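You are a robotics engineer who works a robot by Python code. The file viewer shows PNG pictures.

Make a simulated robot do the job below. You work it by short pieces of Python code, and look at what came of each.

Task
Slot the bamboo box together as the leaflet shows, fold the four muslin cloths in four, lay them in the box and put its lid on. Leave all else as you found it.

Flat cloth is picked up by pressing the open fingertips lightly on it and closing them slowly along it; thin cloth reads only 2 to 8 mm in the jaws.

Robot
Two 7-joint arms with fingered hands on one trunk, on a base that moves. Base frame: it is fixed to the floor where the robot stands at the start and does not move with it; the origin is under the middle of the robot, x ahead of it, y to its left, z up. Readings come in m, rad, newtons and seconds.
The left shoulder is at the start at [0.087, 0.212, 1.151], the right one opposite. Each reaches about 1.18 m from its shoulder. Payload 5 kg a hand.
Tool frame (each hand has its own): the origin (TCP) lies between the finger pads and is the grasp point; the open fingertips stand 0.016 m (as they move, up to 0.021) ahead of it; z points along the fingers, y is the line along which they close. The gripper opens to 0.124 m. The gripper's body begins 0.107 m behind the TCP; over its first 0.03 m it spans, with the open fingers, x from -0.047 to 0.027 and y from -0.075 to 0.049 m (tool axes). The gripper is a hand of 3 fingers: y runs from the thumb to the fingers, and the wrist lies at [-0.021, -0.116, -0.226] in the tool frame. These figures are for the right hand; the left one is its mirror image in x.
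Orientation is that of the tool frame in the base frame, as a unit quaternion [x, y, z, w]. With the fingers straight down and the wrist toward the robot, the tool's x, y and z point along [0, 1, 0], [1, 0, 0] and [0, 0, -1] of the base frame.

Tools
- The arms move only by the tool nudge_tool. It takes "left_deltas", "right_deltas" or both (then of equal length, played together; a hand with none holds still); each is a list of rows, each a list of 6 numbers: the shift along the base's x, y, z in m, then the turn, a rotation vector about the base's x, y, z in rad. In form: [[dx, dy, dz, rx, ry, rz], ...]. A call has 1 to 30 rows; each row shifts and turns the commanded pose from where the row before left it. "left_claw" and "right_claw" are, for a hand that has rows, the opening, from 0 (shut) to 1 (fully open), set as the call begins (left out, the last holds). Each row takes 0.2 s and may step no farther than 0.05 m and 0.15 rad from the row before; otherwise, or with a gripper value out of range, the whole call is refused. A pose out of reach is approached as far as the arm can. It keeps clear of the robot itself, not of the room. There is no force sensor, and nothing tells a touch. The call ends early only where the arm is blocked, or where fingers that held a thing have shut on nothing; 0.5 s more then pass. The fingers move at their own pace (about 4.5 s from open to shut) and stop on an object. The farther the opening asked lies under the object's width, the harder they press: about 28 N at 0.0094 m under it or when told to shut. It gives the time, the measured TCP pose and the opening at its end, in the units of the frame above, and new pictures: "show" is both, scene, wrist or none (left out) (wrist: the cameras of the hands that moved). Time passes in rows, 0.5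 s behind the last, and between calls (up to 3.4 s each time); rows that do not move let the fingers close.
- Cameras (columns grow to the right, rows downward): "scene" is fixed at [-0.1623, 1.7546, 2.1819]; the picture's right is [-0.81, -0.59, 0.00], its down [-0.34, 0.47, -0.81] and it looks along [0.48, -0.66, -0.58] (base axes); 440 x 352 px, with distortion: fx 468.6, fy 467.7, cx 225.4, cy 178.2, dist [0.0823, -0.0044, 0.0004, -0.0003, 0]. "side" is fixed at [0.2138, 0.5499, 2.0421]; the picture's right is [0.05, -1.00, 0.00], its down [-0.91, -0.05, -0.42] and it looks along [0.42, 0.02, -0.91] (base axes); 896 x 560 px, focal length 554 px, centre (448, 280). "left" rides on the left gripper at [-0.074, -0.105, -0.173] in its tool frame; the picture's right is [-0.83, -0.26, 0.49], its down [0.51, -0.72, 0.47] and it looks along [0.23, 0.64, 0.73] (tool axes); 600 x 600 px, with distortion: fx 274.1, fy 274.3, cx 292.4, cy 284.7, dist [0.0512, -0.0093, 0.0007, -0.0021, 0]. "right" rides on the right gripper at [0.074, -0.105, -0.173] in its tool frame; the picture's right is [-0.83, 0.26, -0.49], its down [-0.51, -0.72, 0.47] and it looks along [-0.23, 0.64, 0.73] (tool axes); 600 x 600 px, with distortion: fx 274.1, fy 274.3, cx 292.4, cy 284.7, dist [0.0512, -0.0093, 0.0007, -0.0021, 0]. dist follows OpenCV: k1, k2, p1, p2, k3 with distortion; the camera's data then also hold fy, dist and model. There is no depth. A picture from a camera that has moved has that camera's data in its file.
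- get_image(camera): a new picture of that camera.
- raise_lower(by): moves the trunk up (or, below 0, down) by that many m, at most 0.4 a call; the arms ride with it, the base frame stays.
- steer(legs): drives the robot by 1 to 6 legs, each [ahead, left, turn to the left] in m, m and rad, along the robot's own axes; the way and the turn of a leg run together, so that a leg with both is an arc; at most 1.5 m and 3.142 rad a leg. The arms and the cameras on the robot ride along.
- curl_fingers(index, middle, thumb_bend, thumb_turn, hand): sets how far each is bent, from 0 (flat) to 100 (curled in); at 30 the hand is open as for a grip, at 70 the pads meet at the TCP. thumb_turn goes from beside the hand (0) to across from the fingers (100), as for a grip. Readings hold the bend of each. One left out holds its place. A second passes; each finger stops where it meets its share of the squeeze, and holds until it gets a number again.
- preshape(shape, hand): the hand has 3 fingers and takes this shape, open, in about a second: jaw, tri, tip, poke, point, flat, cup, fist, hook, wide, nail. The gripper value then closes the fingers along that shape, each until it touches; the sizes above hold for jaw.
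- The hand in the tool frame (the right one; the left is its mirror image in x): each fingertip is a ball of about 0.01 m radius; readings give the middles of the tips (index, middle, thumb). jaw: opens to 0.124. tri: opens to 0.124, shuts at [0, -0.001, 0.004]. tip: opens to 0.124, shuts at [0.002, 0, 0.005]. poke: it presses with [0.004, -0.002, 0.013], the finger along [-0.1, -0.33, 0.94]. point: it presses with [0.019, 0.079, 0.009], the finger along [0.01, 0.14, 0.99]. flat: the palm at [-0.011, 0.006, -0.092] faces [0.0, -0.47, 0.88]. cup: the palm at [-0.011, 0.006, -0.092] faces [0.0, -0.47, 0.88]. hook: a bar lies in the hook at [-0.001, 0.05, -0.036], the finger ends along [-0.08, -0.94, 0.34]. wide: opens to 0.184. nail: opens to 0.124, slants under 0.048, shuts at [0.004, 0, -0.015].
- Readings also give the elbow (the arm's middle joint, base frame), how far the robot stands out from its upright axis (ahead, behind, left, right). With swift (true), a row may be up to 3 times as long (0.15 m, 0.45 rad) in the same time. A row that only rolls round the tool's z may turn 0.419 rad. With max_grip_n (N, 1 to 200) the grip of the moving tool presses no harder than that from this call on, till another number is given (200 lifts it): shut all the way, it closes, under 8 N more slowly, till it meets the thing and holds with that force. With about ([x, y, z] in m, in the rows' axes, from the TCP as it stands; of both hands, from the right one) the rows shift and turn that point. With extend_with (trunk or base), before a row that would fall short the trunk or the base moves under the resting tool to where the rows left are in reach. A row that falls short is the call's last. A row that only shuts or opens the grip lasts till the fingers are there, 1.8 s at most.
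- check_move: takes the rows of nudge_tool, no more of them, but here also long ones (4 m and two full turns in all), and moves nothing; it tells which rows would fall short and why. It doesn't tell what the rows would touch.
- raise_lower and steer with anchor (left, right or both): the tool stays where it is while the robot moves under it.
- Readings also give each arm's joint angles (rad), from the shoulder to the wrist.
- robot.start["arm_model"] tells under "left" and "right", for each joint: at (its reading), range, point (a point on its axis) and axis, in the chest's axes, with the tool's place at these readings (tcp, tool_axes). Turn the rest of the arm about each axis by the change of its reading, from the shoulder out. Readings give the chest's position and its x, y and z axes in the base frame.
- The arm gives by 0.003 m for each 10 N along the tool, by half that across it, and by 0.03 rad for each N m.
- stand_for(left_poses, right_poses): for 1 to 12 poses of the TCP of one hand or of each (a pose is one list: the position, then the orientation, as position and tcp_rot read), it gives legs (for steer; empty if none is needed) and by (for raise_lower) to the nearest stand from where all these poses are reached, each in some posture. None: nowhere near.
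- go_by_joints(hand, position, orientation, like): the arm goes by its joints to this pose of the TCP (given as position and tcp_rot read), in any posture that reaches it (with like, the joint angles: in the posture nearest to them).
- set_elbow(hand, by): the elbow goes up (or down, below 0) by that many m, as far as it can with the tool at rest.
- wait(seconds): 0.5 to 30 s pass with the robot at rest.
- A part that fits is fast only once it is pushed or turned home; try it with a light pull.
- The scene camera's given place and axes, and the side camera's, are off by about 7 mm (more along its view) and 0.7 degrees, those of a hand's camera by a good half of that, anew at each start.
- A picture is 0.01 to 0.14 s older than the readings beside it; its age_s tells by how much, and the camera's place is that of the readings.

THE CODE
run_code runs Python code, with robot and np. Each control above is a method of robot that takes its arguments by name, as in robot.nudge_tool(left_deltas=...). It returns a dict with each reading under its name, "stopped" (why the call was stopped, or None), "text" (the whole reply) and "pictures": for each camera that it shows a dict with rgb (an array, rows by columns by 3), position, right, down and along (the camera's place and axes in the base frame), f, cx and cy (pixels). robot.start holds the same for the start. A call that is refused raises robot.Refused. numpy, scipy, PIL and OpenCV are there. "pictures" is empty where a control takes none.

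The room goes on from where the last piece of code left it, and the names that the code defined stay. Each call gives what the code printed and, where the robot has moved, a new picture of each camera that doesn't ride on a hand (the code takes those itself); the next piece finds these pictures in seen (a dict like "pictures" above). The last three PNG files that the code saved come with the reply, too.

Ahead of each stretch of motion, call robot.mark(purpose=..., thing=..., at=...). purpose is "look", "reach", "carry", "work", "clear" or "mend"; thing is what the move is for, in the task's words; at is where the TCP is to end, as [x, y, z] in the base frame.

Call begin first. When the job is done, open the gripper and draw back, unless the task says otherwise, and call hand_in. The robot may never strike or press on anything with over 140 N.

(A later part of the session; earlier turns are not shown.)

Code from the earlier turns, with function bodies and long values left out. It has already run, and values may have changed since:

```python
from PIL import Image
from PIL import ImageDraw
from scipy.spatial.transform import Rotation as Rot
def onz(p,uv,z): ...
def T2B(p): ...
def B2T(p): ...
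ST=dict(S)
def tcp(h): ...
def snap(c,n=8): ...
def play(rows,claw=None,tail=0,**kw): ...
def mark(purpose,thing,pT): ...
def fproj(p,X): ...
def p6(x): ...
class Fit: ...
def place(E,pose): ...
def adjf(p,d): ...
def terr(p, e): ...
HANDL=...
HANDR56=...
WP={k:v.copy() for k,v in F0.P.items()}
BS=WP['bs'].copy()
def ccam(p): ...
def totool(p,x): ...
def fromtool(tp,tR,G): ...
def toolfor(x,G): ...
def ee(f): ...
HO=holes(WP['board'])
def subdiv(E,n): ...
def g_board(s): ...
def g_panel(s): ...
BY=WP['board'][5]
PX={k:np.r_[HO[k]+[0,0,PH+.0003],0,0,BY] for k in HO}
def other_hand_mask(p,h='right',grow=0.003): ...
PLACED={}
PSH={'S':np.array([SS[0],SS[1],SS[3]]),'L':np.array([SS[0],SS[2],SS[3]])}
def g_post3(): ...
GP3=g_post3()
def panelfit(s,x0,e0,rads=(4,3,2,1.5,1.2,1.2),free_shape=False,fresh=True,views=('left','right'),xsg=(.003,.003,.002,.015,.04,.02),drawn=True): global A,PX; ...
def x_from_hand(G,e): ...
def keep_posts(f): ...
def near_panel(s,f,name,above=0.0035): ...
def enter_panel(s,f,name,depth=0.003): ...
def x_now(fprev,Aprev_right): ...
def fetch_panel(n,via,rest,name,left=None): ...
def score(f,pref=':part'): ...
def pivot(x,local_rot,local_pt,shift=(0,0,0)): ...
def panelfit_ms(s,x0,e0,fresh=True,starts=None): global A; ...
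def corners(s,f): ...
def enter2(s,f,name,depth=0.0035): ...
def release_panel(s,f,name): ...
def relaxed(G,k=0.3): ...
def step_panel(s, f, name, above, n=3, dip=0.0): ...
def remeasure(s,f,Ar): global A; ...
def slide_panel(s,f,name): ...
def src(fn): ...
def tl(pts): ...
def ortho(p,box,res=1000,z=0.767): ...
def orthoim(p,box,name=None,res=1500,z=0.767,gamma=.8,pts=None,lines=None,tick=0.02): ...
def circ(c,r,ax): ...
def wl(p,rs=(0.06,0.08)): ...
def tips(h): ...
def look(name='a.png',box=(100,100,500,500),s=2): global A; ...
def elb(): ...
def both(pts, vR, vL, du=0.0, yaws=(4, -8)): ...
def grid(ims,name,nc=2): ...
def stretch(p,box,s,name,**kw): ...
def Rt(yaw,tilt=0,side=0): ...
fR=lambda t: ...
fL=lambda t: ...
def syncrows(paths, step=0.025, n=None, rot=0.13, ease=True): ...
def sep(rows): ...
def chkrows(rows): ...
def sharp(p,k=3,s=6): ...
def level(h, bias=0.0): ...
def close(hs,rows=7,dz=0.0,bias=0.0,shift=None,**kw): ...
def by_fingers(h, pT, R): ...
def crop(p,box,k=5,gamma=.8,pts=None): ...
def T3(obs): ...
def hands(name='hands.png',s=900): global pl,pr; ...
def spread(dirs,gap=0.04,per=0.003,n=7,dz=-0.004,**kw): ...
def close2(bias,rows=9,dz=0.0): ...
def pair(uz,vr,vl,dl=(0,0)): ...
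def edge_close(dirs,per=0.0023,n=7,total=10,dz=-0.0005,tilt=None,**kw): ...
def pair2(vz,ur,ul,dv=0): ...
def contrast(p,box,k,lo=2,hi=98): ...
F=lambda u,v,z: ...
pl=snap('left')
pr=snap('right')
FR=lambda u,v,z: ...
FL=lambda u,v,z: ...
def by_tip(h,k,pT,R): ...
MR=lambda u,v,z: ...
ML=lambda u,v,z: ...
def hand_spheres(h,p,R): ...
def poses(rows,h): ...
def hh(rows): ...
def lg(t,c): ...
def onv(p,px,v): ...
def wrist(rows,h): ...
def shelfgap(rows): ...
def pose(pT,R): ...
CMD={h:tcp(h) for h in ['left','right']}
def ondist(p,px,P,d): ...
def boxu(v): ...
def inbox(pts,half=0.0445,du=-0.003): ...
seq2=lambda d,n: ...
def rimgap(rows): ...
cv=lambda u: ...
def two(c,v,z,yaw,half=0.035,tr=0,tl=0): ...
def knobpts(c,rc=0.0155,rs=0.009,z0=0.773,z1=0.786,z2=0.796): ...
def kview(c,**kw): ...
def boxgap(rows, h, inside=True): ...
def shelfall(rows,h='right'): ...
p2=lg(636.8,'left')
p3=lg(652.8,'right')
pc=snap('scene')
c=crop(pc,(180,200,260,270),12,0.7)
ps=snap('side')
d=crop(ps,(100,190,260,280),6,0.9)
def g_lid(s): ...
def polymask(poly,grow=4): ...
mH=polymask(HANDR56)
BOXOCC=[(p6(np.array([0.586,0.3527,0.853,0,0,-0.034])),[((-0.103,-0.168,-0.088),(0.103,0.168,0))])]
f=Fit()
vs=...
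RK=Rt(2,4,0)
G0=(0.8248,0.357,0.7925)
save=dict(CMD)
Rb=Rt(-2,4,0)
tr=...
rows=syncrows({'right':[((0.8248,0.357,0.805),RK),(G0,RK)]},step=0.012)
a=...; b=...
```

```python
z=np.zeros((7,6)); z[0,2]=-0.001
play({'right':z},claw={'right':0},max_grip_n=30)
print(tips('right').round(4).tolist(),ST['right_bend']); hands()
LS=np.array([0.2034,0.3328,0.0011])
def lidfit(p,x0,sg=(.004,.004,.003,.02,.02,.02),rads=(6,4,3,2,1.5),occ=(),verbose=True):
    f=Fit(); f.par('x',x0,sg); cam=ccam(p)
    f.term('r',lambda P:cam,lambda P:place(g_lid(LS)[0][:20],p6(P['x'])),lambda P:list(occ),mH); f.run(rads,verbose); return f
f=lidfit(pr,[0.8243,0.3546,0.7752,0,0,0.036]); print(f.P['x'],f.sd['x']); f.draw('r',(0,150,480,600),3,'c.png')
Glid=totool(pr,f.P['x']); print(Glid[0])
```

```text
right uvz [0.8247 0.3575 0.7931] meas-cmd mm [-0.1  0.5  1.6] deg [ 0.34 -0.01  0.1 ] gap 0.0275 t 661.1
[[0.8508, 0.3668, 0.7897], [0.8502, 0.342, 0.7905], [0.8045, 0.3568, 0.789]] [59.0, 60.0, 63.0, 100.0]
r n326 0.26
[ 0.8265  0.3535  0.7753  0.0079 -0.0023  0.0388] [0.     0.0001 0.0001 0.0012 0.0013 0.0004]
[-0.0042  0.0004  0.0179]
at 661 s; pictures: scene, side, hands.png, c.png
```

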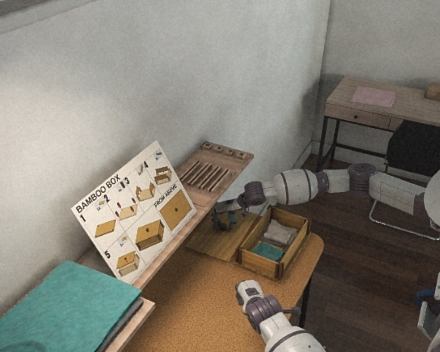

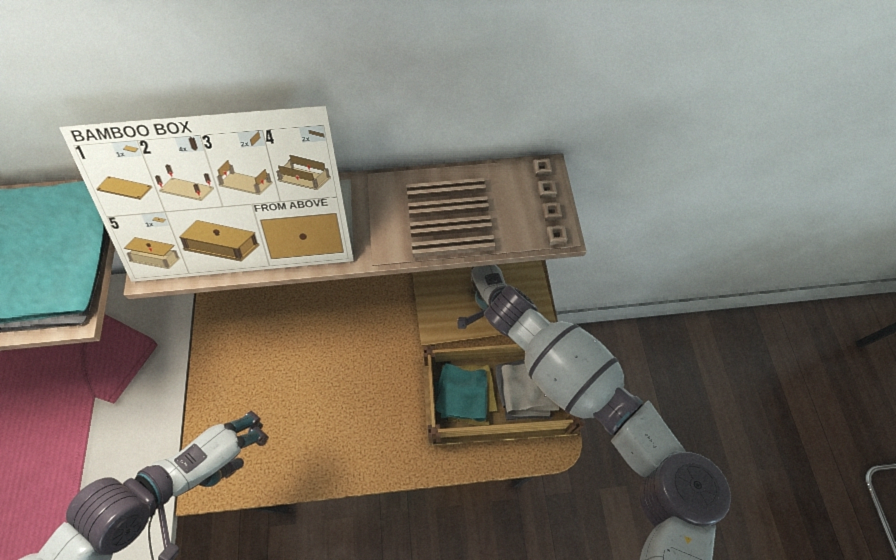

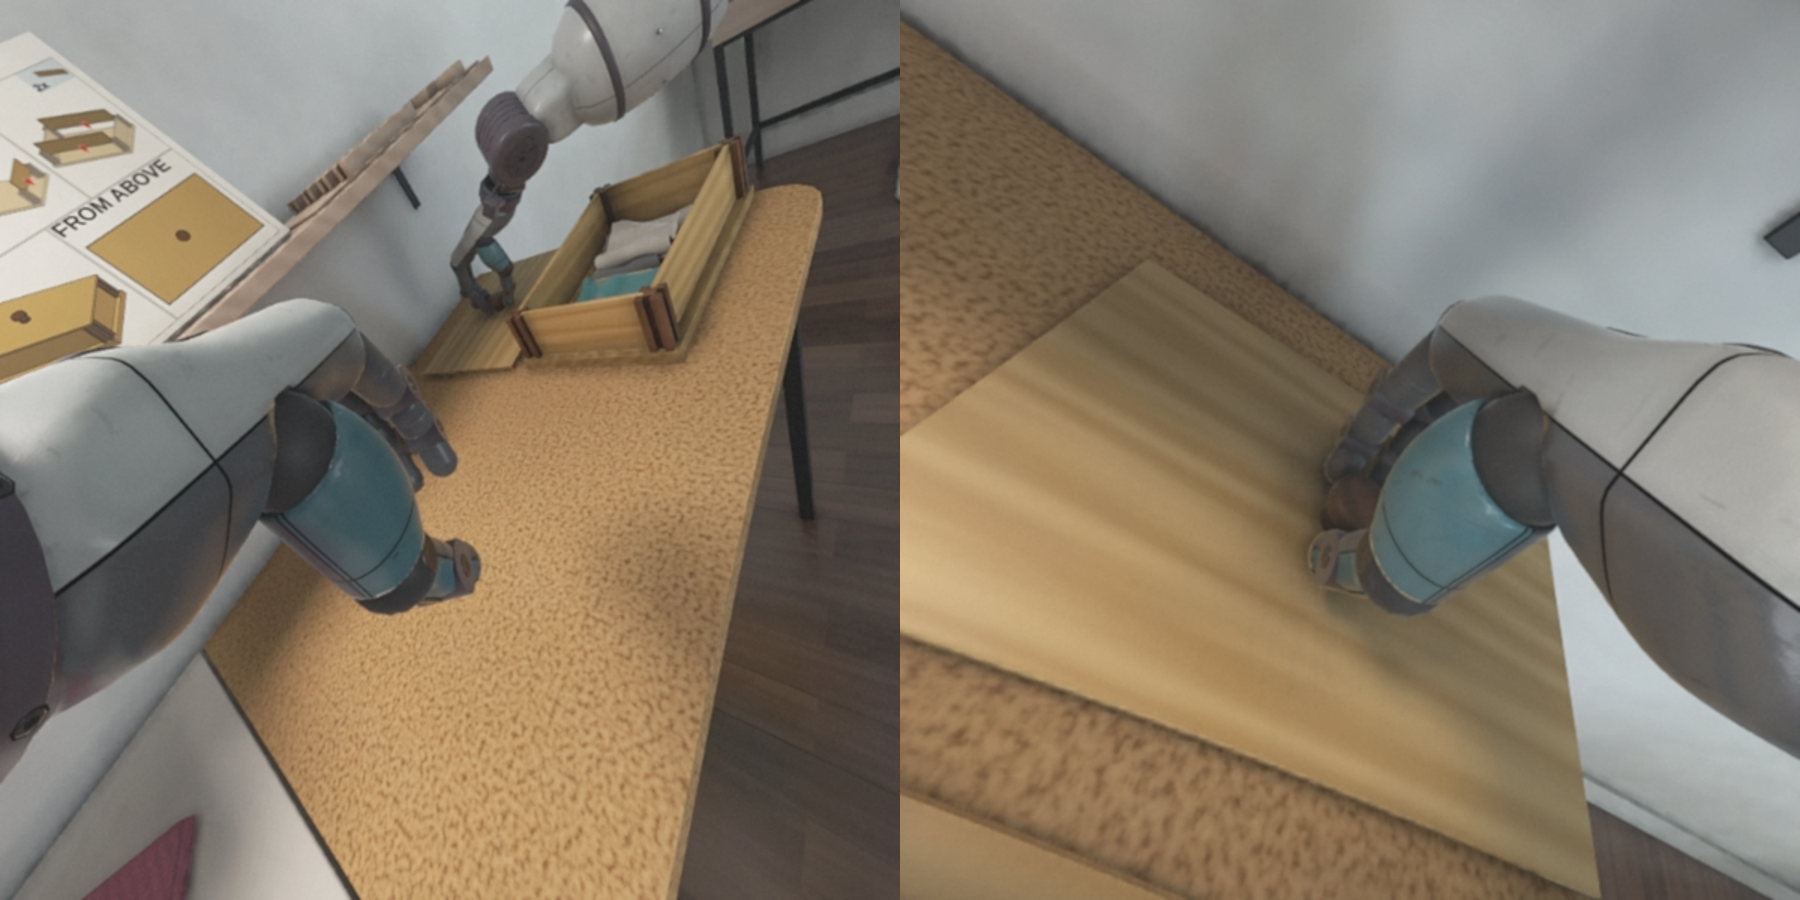

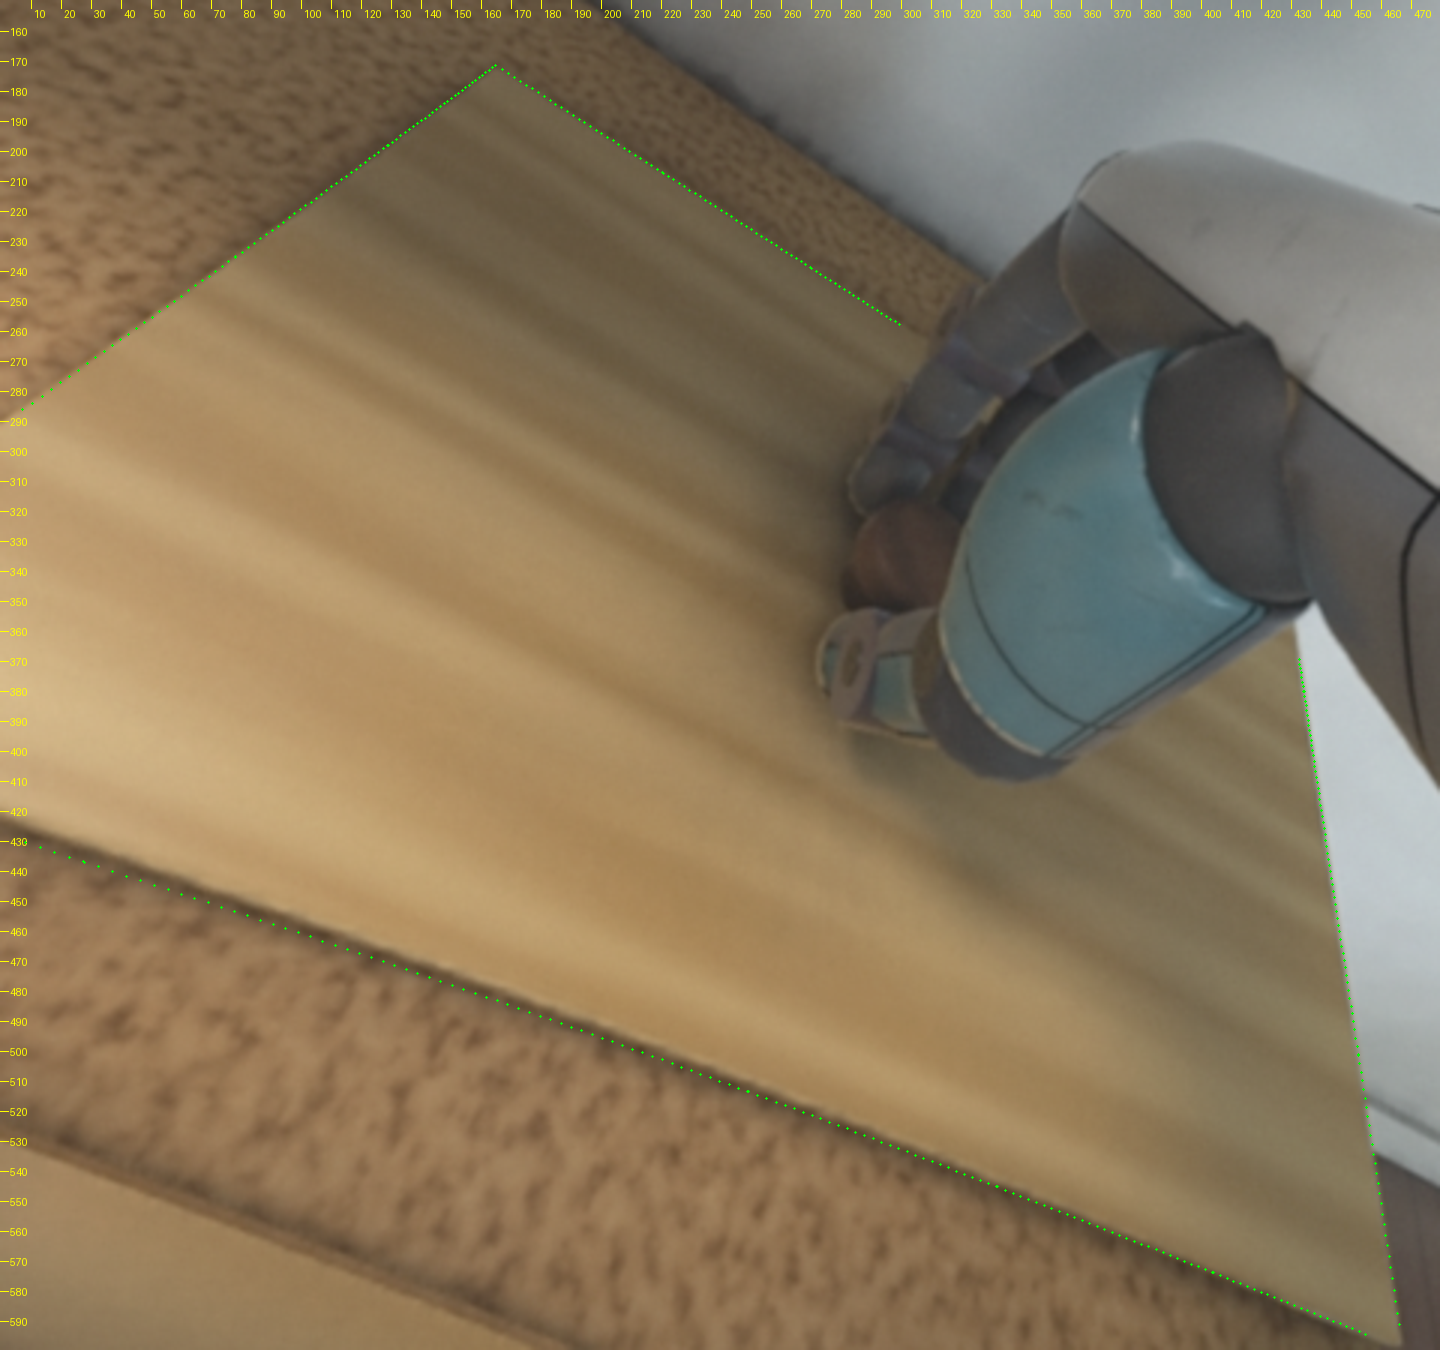

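```python
f=lidfit(pr,[0.8285,0.3545,0.7752,0,0,0.036],sg=(.002,.002,.001,.003,.003,.01),rads=(2,1.5,1.2)); print(f.P['x']); Glid=totool(pr,f.P['x']); print(Glid[0])
mark('carry','lid',(0.583,0.356,0.875))
rows=syncrows({'right':[((0.823,0.357,0.812),Rt(1.2,4,0)),((0.806,0.357,0.852),Rt(-1.5,4,0)),((0.797,0.357,0.884),Rt(-2,4,0))]},step=0.016)
print(shelfall(rows))
if chkrows(rows) and shelfall(rows).min()>0.012:
    play(rows); print(tips('right').round(4).tolist(),ST['right_bend']); hands()
    x0=fromtool(pr['tp'],pr['tR'],Glid); print('pred',x0)
    f=lidfit(pr,x0,sg=(.003,.003,.003,.05,.05,.03),rads=(8,6,4,3,2,1.5)); print(f.P['x'],f.sd['x']); f.draw('r',(0,130,500,600),3,'c.png')
```

```text
r n354 0.18
[ 0.8275  0.3545  0.7748  0.0004 -0.0002  0.031 ]
[-0.0033  0.0015  0.0184]
[0.042 0.037 0.035 0.037 0.03  0.025 0.023 0.023]
8 rows ok
right uvz [0.7968 0.357  0.8832] meas-cmd mm [-0.2 -0.  -0.8] deg [0.15 0.01 0.27] gap 0.0207 t 663.1
[[0.8187, 0.3646, 0.8807], [0.8201, 0.3399, 0.8794], [0.7833, 0.3584, 0.8791]] [63.0, 62.0, 65.0, 100.0]
pred [ 0.7995  0.3537  0.8649 -0.0029  0.0004 -0.0357]
r n356 0.13
[ 0.8024  0.3515  0.8679 -0.0039 -0.0637 -0.1067] [0.     0.0002 0.0001 0.0013 0.0011 0.0004]
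at 663 s; pictures: scene, side, hands.png, c.png
```

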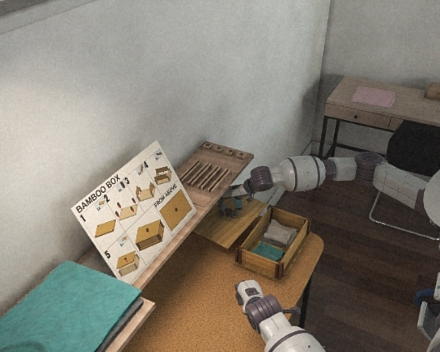

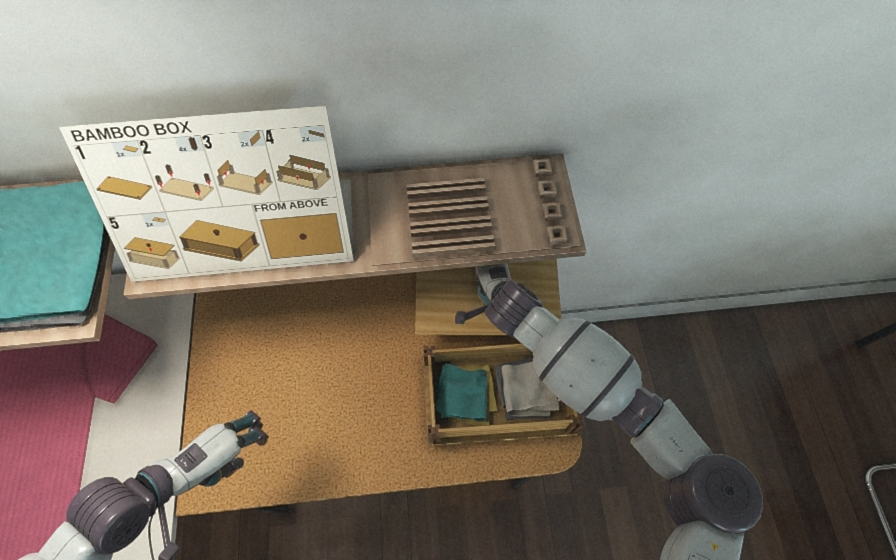

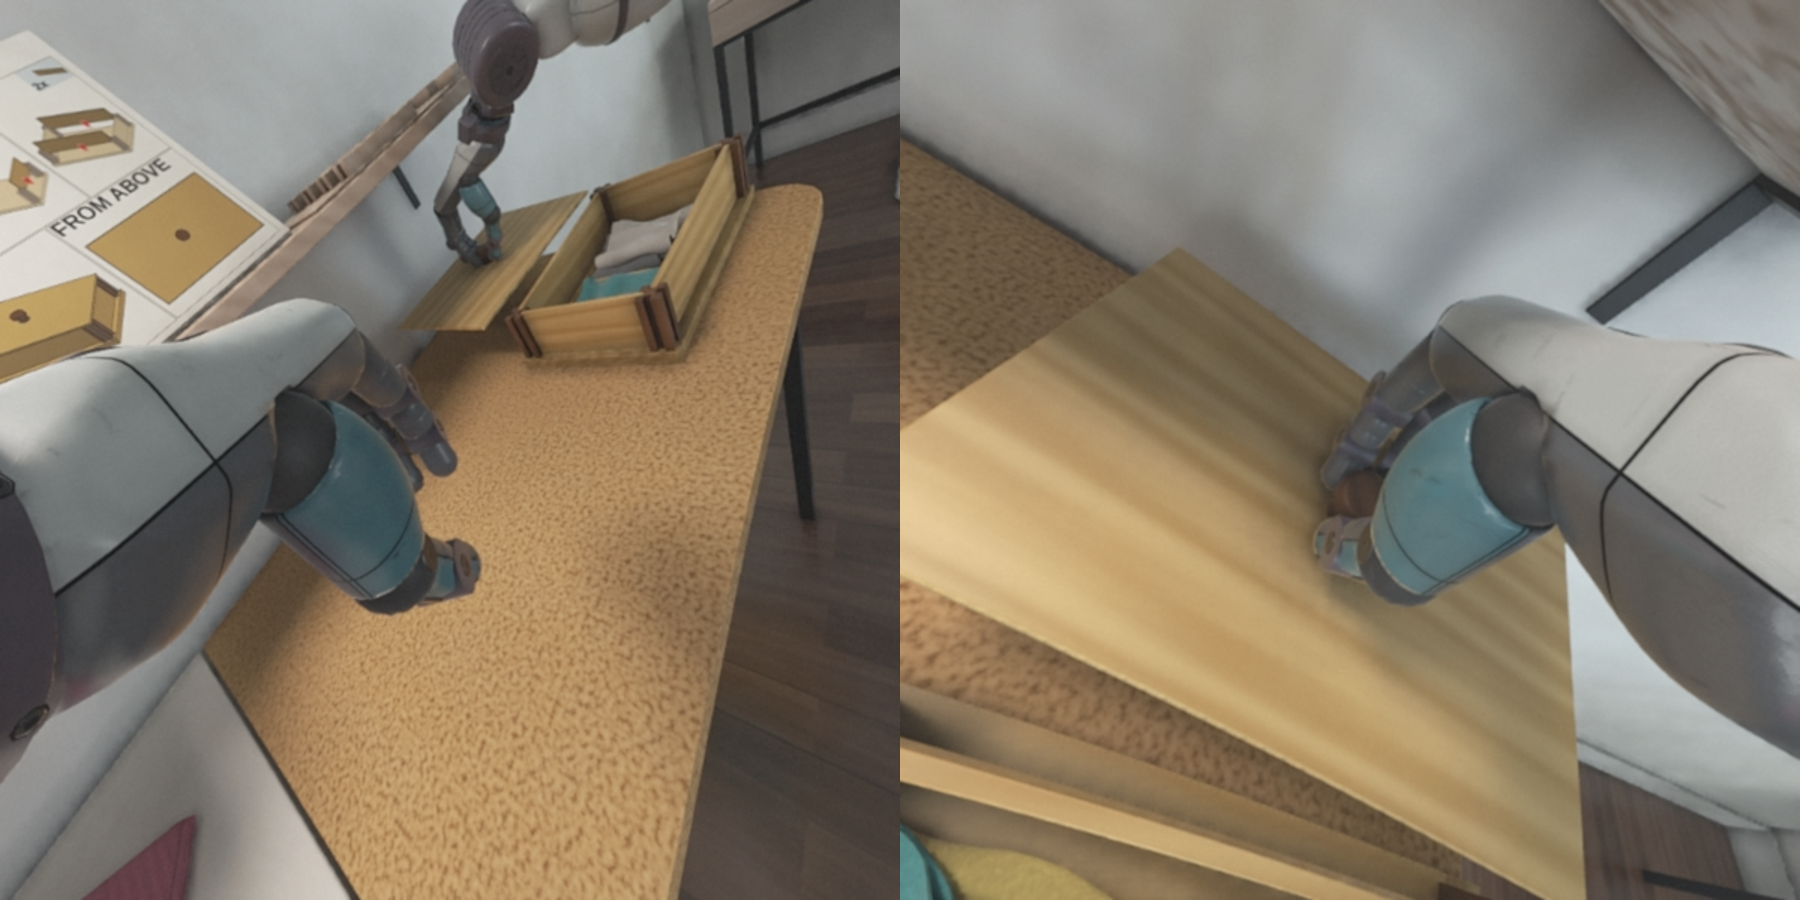

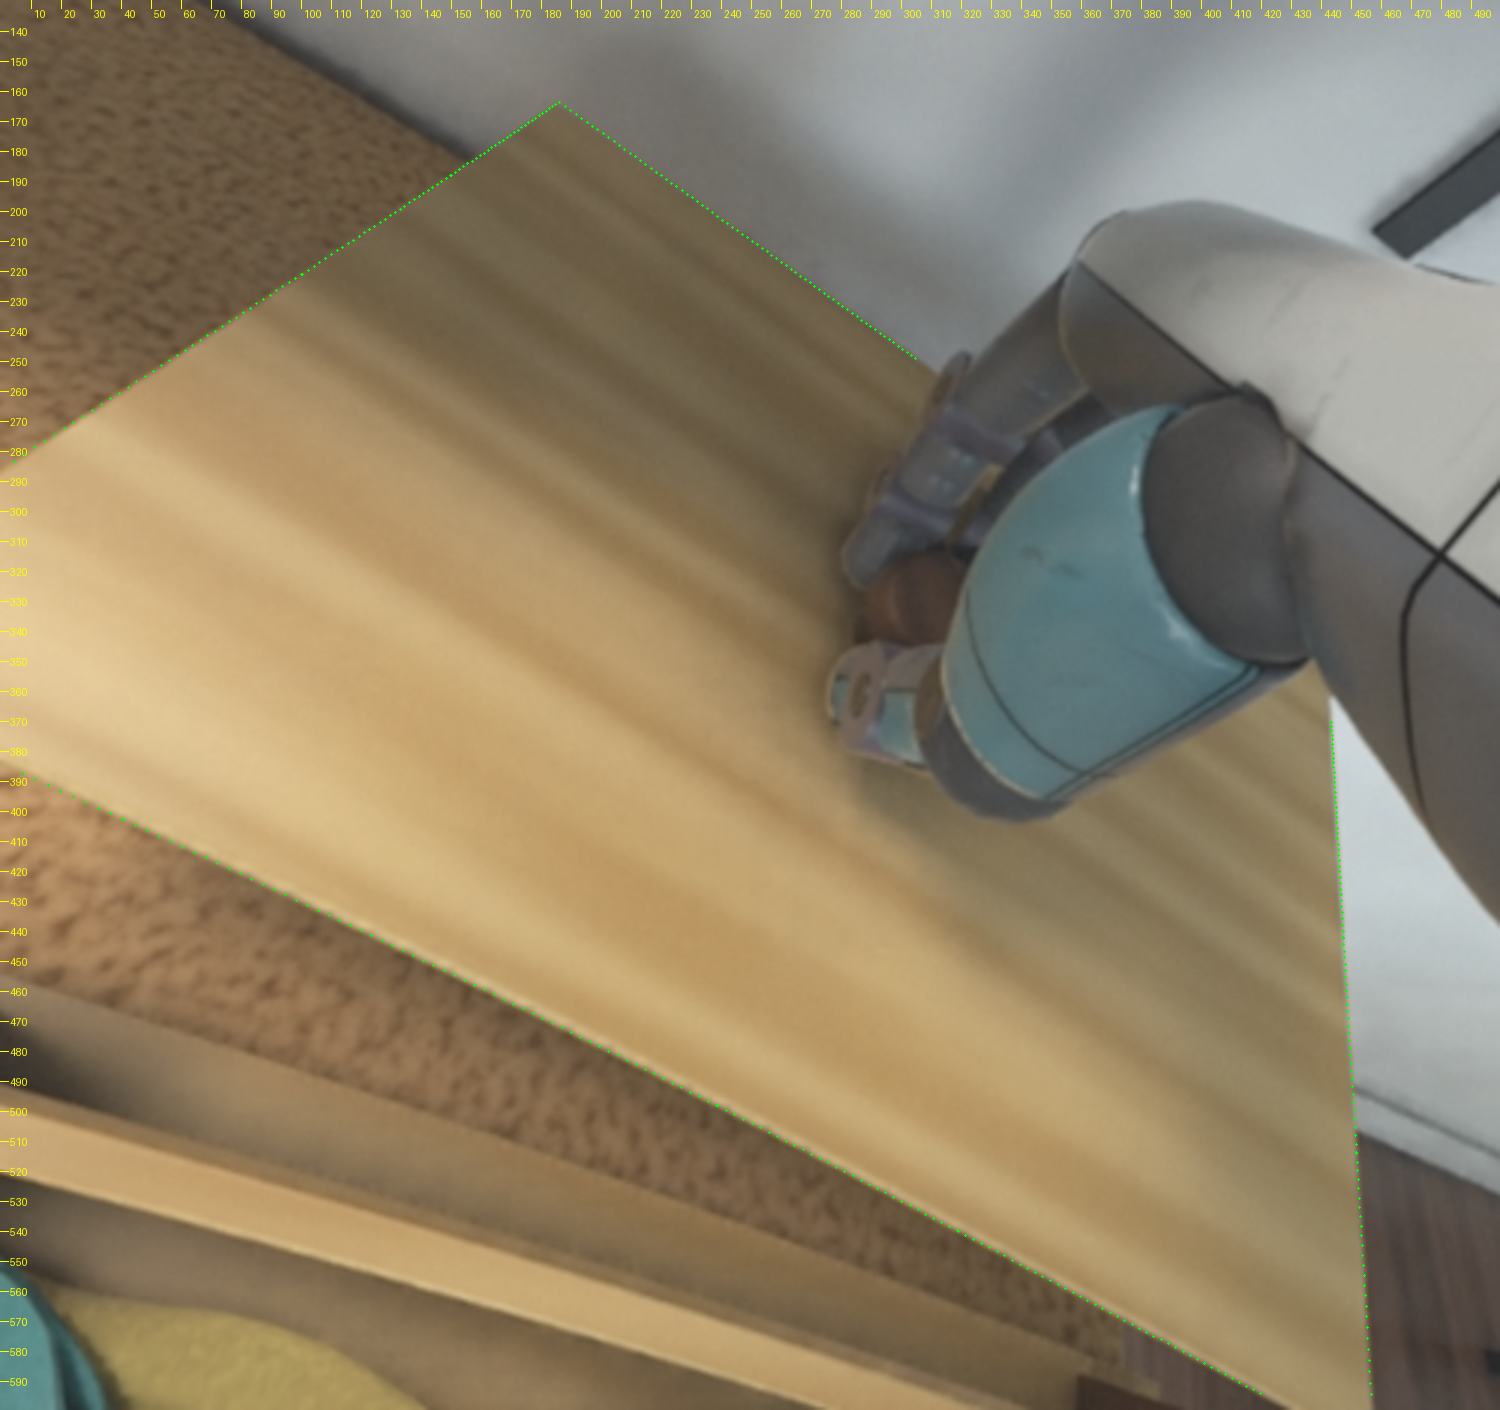

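```python
Glid=totool(pr,f.P['x']); print(Glid[0])
def lidlow(rows):
    o=[]
    for p,R in poses(rows,'right'):
        t,Rl=p6(fromtool(p,R,Glid)); C=np.array([B2T(t+Rl@np.array([a*0.1017,b*0.1664,-0.011])) for a in(1,-1) for b in(1,-1)])
        o.append([C[:,0].min(),C[:,2].min()])
    return np.round(o,3)
W=[toolfor(x,Glid) for x in ([0.792,0.353,0.884,0,-0.06,-0.06],[0.745,0.353,0.890,0,-0.03,-0.036],[0.68,0.352,0.888,0,0,-0.034],[0.626,0.3513,0.882,0,0,-0.034])]
rows=syncrows({'right':W},step=0.02)
print(shelfall(rows)); print(lidlow(rows).T)
if chkrows(rows) and shelfall(rows).min()>0.012:
    play(rows); print(tips('right').round(4).tolist(),ST['right_bend']); hands()
    x0=fromtool(pr['tp'],pr['tR'],Glid); print('pred',x0)
    f=lidfit(pr,x0,sg=(.003,.003,.003,.03,.03,.02),rads=(4,3,2,1.5)); print(f.P['x'],f.sd['x'])
```

```text
[-0.0053  0.0047  0.0157]
[0.017 0.011 0.017 0.032 0.043 0.054 0.068 0.084 0.102 0.116 0.123]
[[0.683 0.679 0.661 0.641 0.621 0.601 0.581 0.561 0.541 0.526 0.519]
 [0.858 0.868 0.873 0.876 0.876 0.877 0.877 0.876 0.874 0.872 0.871]]
11 rows ok
at 663 s; pictures: scene, side
```

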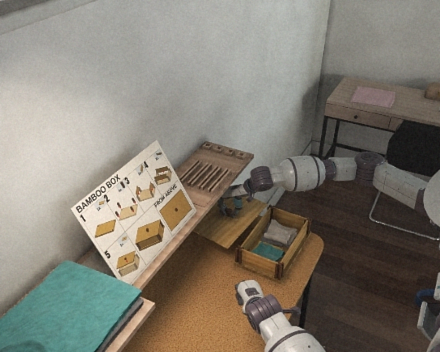

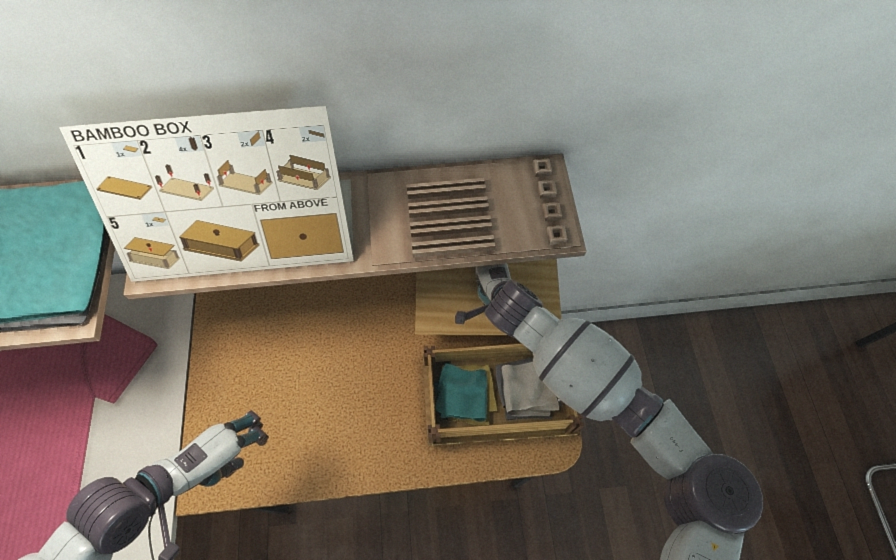

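```python
W=[toolfor(x,Glid) for x in ([0.788,0.3525,0.879,0,-0.064,-0.065],[0.745,0.353,0.888,0,-0.04,-0.036],[0.68,0.352,0.888,0,0,-0.034],[0.626,0.3513,0.882,0,0,-0.034])]
rows=syncrows({'right':W},step=0.02)
print(shelfall(rows)); print(lidlow(rows).T)
if chkrows(rows) and shelfall(rows).min()>0.012:
    play(rows); print(tips('right').round(4).tolist(),ST['right_bend']); hands()
    x0=fromtool(pr['tp'],pr['tR'],Glid); print('pred',x0)
    f=lidfit(pr,x0,sg=(.003,.003,.003,.03,.03,.02),rads=(4,3,2,1.5)); print(f.P['x'],f.sd['x'])
```

```text
[0.02  0.017 0.023 0.036 0.046 0.056 0.069 0.085 0.102 0.116 0.123]
[[0.681 0.674 0.657 0.639 0.619 0.599 0.579 0.56  0.54  0.526 0.519]
 [0.856 0.863 0.869 0.873 0.874 0.875 0.877 0.877 0.874 0.872 0.871]]
11 rows ok
right uvz [0.6208 0.3565 0.8971] meas-cmd mm [-0.2  0.2 -0.6] deg [0.01 0.14 0.15] gap 0.0205 t 666.0
[[0.6418, 0.3658, 0.8932], [0.645, 0.3412, 0.8917], [0.607, 0.3569, 0.894]] [63.0, 62.0, 65.0, 100.0]
pred [ 0.6257  0.3515  0.8814  0.0001  0.0025 -0.0313]
r n356 0.12
[ 0.6259  0.3517  0.8814  0.0011 -0.0005 -0.0307] [0.     0.0001 0.0001 0.0012 0.0012 0.0003]
at 666 s; pictures: scene, side, hands.png
```

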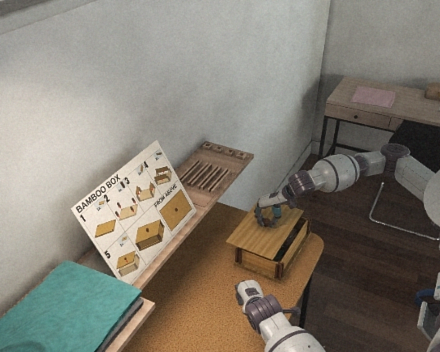

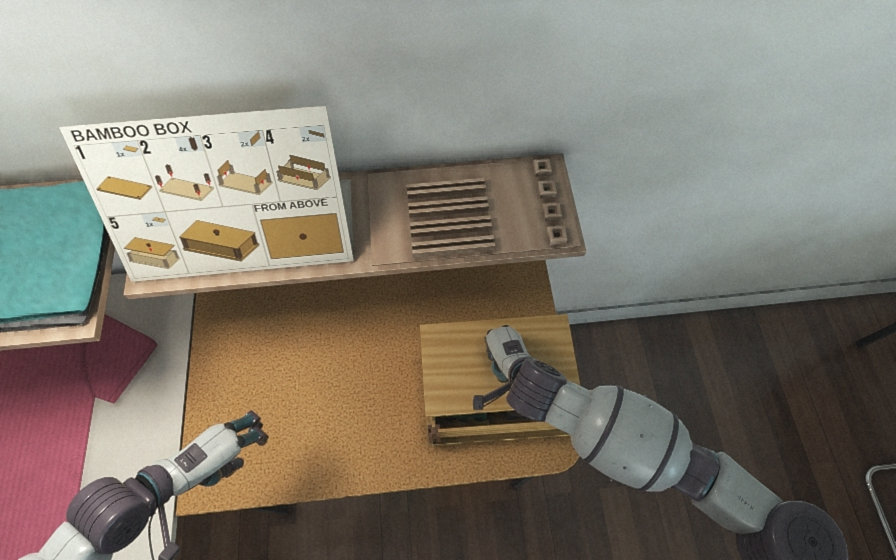

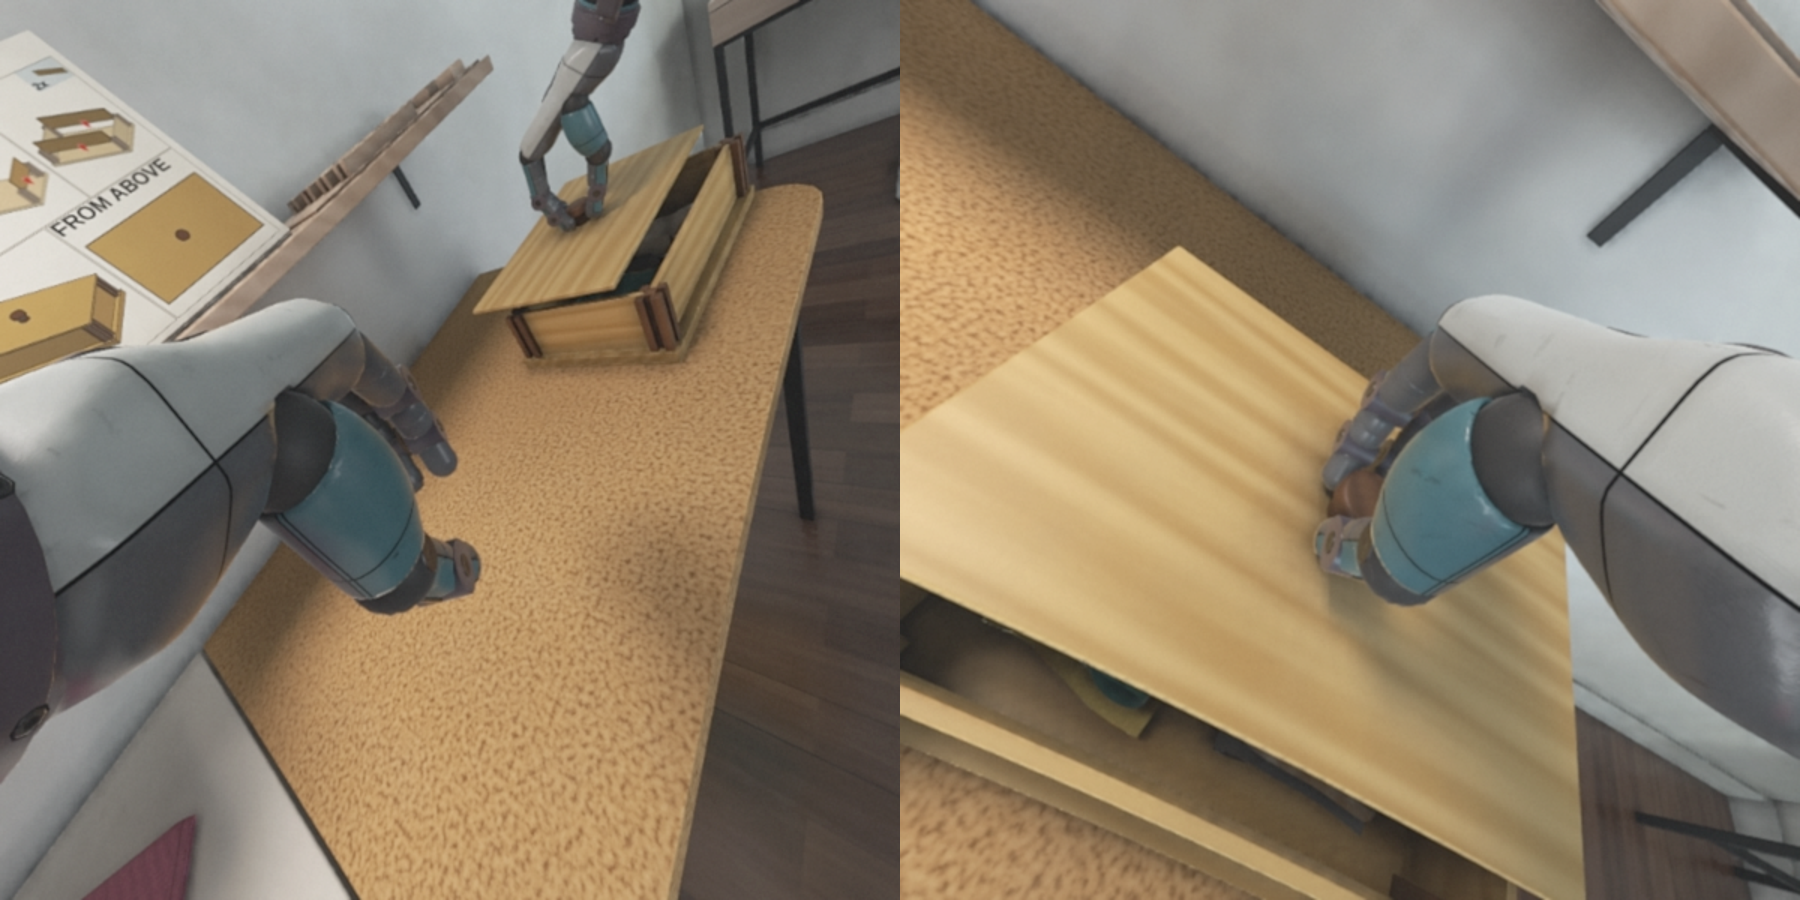

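```python
def boxparts(d):
    # rigid change d=(du,dv,dyaw) of the whole box about its centre
    c=np.array([0.586,0.3527,0]); Rz=Rot.from_rotvec([0,0,d[2]])
    def mv(x): x=np.array(x,float); return np.r_[c+Rz.apply(x[:3]-c)+[d[0],d[1],0],(Rz*Rot.from_rotvec(x[3:6])).as_rotvec()]
    out=[(p6(mv(WP['board'])),)+tuple(g_board(BS))]
    out[0]=(out[0][0],out[0][1][:20],out[0][2])
    for k in HO: out.append((p6(mv(PX[k])),GP3[0],GP3[1]))
    for s_,x in PLACED.items(): out.append((p6(mv(x)),)+tuple(g_panel(PSH['S' if s_ in('left','right') else 'L'])))
    return out
def g_lid2(s):
    E,B=g_lid(s); return E,B
def armmask(p,grow=1.15):
    cam=ccam(p); h,w=p['rgb'].shape[:2]; im=Image.new('L',(w,h),0); d=ImageDraw.Draw(im)
    for hd in('right','left'):
        tp,tR=tcp(hd); Q,r=hand_spheres(hd,tp,tR); wr=Q[2]; el=np.array(ST[hd+'_elbow'])
        Q=np.r_[Q,[wr+(el-wr)*t for t in np.linspace(0,1,14)]]; r=np.r_[r,np.full(14,0.085)]
        if p['cam']==hd: continue
        for q,rr in zip(Q,r):
            z=(q-cam['position'])@np.array(cam['along'])
            if z<0.1: continue
            c=fproj(cam,q[None])[0]; R_=grow*rr*cam['f']/z*(np.linalg.norm(q-cam['position'])/z)+1; d.ellipse([c[0]-R_,c[1]-R_,c[0]+R_,c[1]+R_],fill=255)
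    return np.array(im)>0
def jointfit(x0,s0,e0=None,d0=(0,0,0),rads=(3,2,1.5,1.2,1.2),ssg=(.001,.0015,.001)):
    A={c:snap(c) for c in('right','left','side')}
    f=Fit(); f.par('x',x0,[.003,.003,.003,.01,.01,.01]); f.par('s',s0,list(ssg)); f.par('d',d0,[.0015,.0015,.004],np.zeros(3))
    occ=lambda P:[(p6(P['x']),g_lid2(P['s'])[1])]+[(a,B) for a,E,B in boxparts(P['d'])]
    for c in A:
        cam=ccam(A[c]); f.par('e_'+c,np.zeros(6) if e0 is None else e0['e_'+c],np.repeat((.0025,.004),3),np.zeros(6)); camf=lambda P,cam=cam,c=c:terr(cam,P['e_'+c]) if c!='side' else adjf(cam,P['e_'+c])
        m={'right':mH,'left':polymask(HANDL)|armmask(A['left']),'side':armmask(A['side'])}[c]
        f.term(c+':box',camf,lambda P:np.concatenate([place(E,a) for a,E,B in boxparts(P['d'])]),occ,m)
        f.term(c+':lid',camf,lambda P:place(g_lid2(P['s'])[0],p6(P['x'])),occ,m)
    f.run(rads)
    bc=np.array([0.586,0.3527])+f.P['d'][:2]; by=BY+f.P['d'][2]
    i,j=f.ix['x'],f.ix['d']; sd=[np.sqrt(f.C[i+a,i+a]+f.C[j+b,j+b]-2*f.C[i+a,j+b]) for a,b in((0,0),(1,1),(5,2))]
    print('lid',f.P['x'],'size',f.P['s'],'box',bc,by); print('lid-box mm',((f.P['x'][:2]-bc)*1e3).round(2),'yaw',round(f.P['x'][5]-by,4),'sd',np.round(sd,4)); print({k:v for k,v in f.P.items() if k[0]=='e'})
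    return f
print(np.mean([PX[k][:2] for k in PX],0),WP['board'])
J=jointfit([0.627,0.3517,0.8825,0,0,-0.031],[0.2025,0.332,0.005])
J.draw('right',(0,130,500,600),3,'a.png'); J.draw('left',(300,70,520,250),7,'b.png',gamma=0.7); J.draw('side',(405,300,600,460),8,'c.png',gamma=0.7)
```

```text
[0.5856 0.3528] [ 0.5862  0.3527  0.779   0.      0.     -0.0339]
right:box n407 0.13 | right:lid n494 0.22 | left:box n524 0.22 | left:lid n145 0.26 | side:box n128 0.21 | side:lid n165 0.14
lid [ 0.6269  0.3526  0.8781 -0.0037 -0.0003 -0.0282] size [0.2035 0.3348 0.0037] box [0.5851 0.3526] -0.03396297817529095
lid-box mm [41.78  0.02] yaw 0.0057 sd [0.0002 0.0003 0.0005]
{'e_right': array([-0.0007,  0.0007, -0.0018,  0.0014,  0.0046,  0.0032]), 'e_left': array([ 0.0027, -0.0007,  0.002 ,  0.0037,  0.0034, -0.0002]), 'e_side': array([ 0.0002, -0.0003,  0.0008, -0.0015, -0.0002,  0.0002])}
at 666 s; pictures: a.png, b.png, c.png
```

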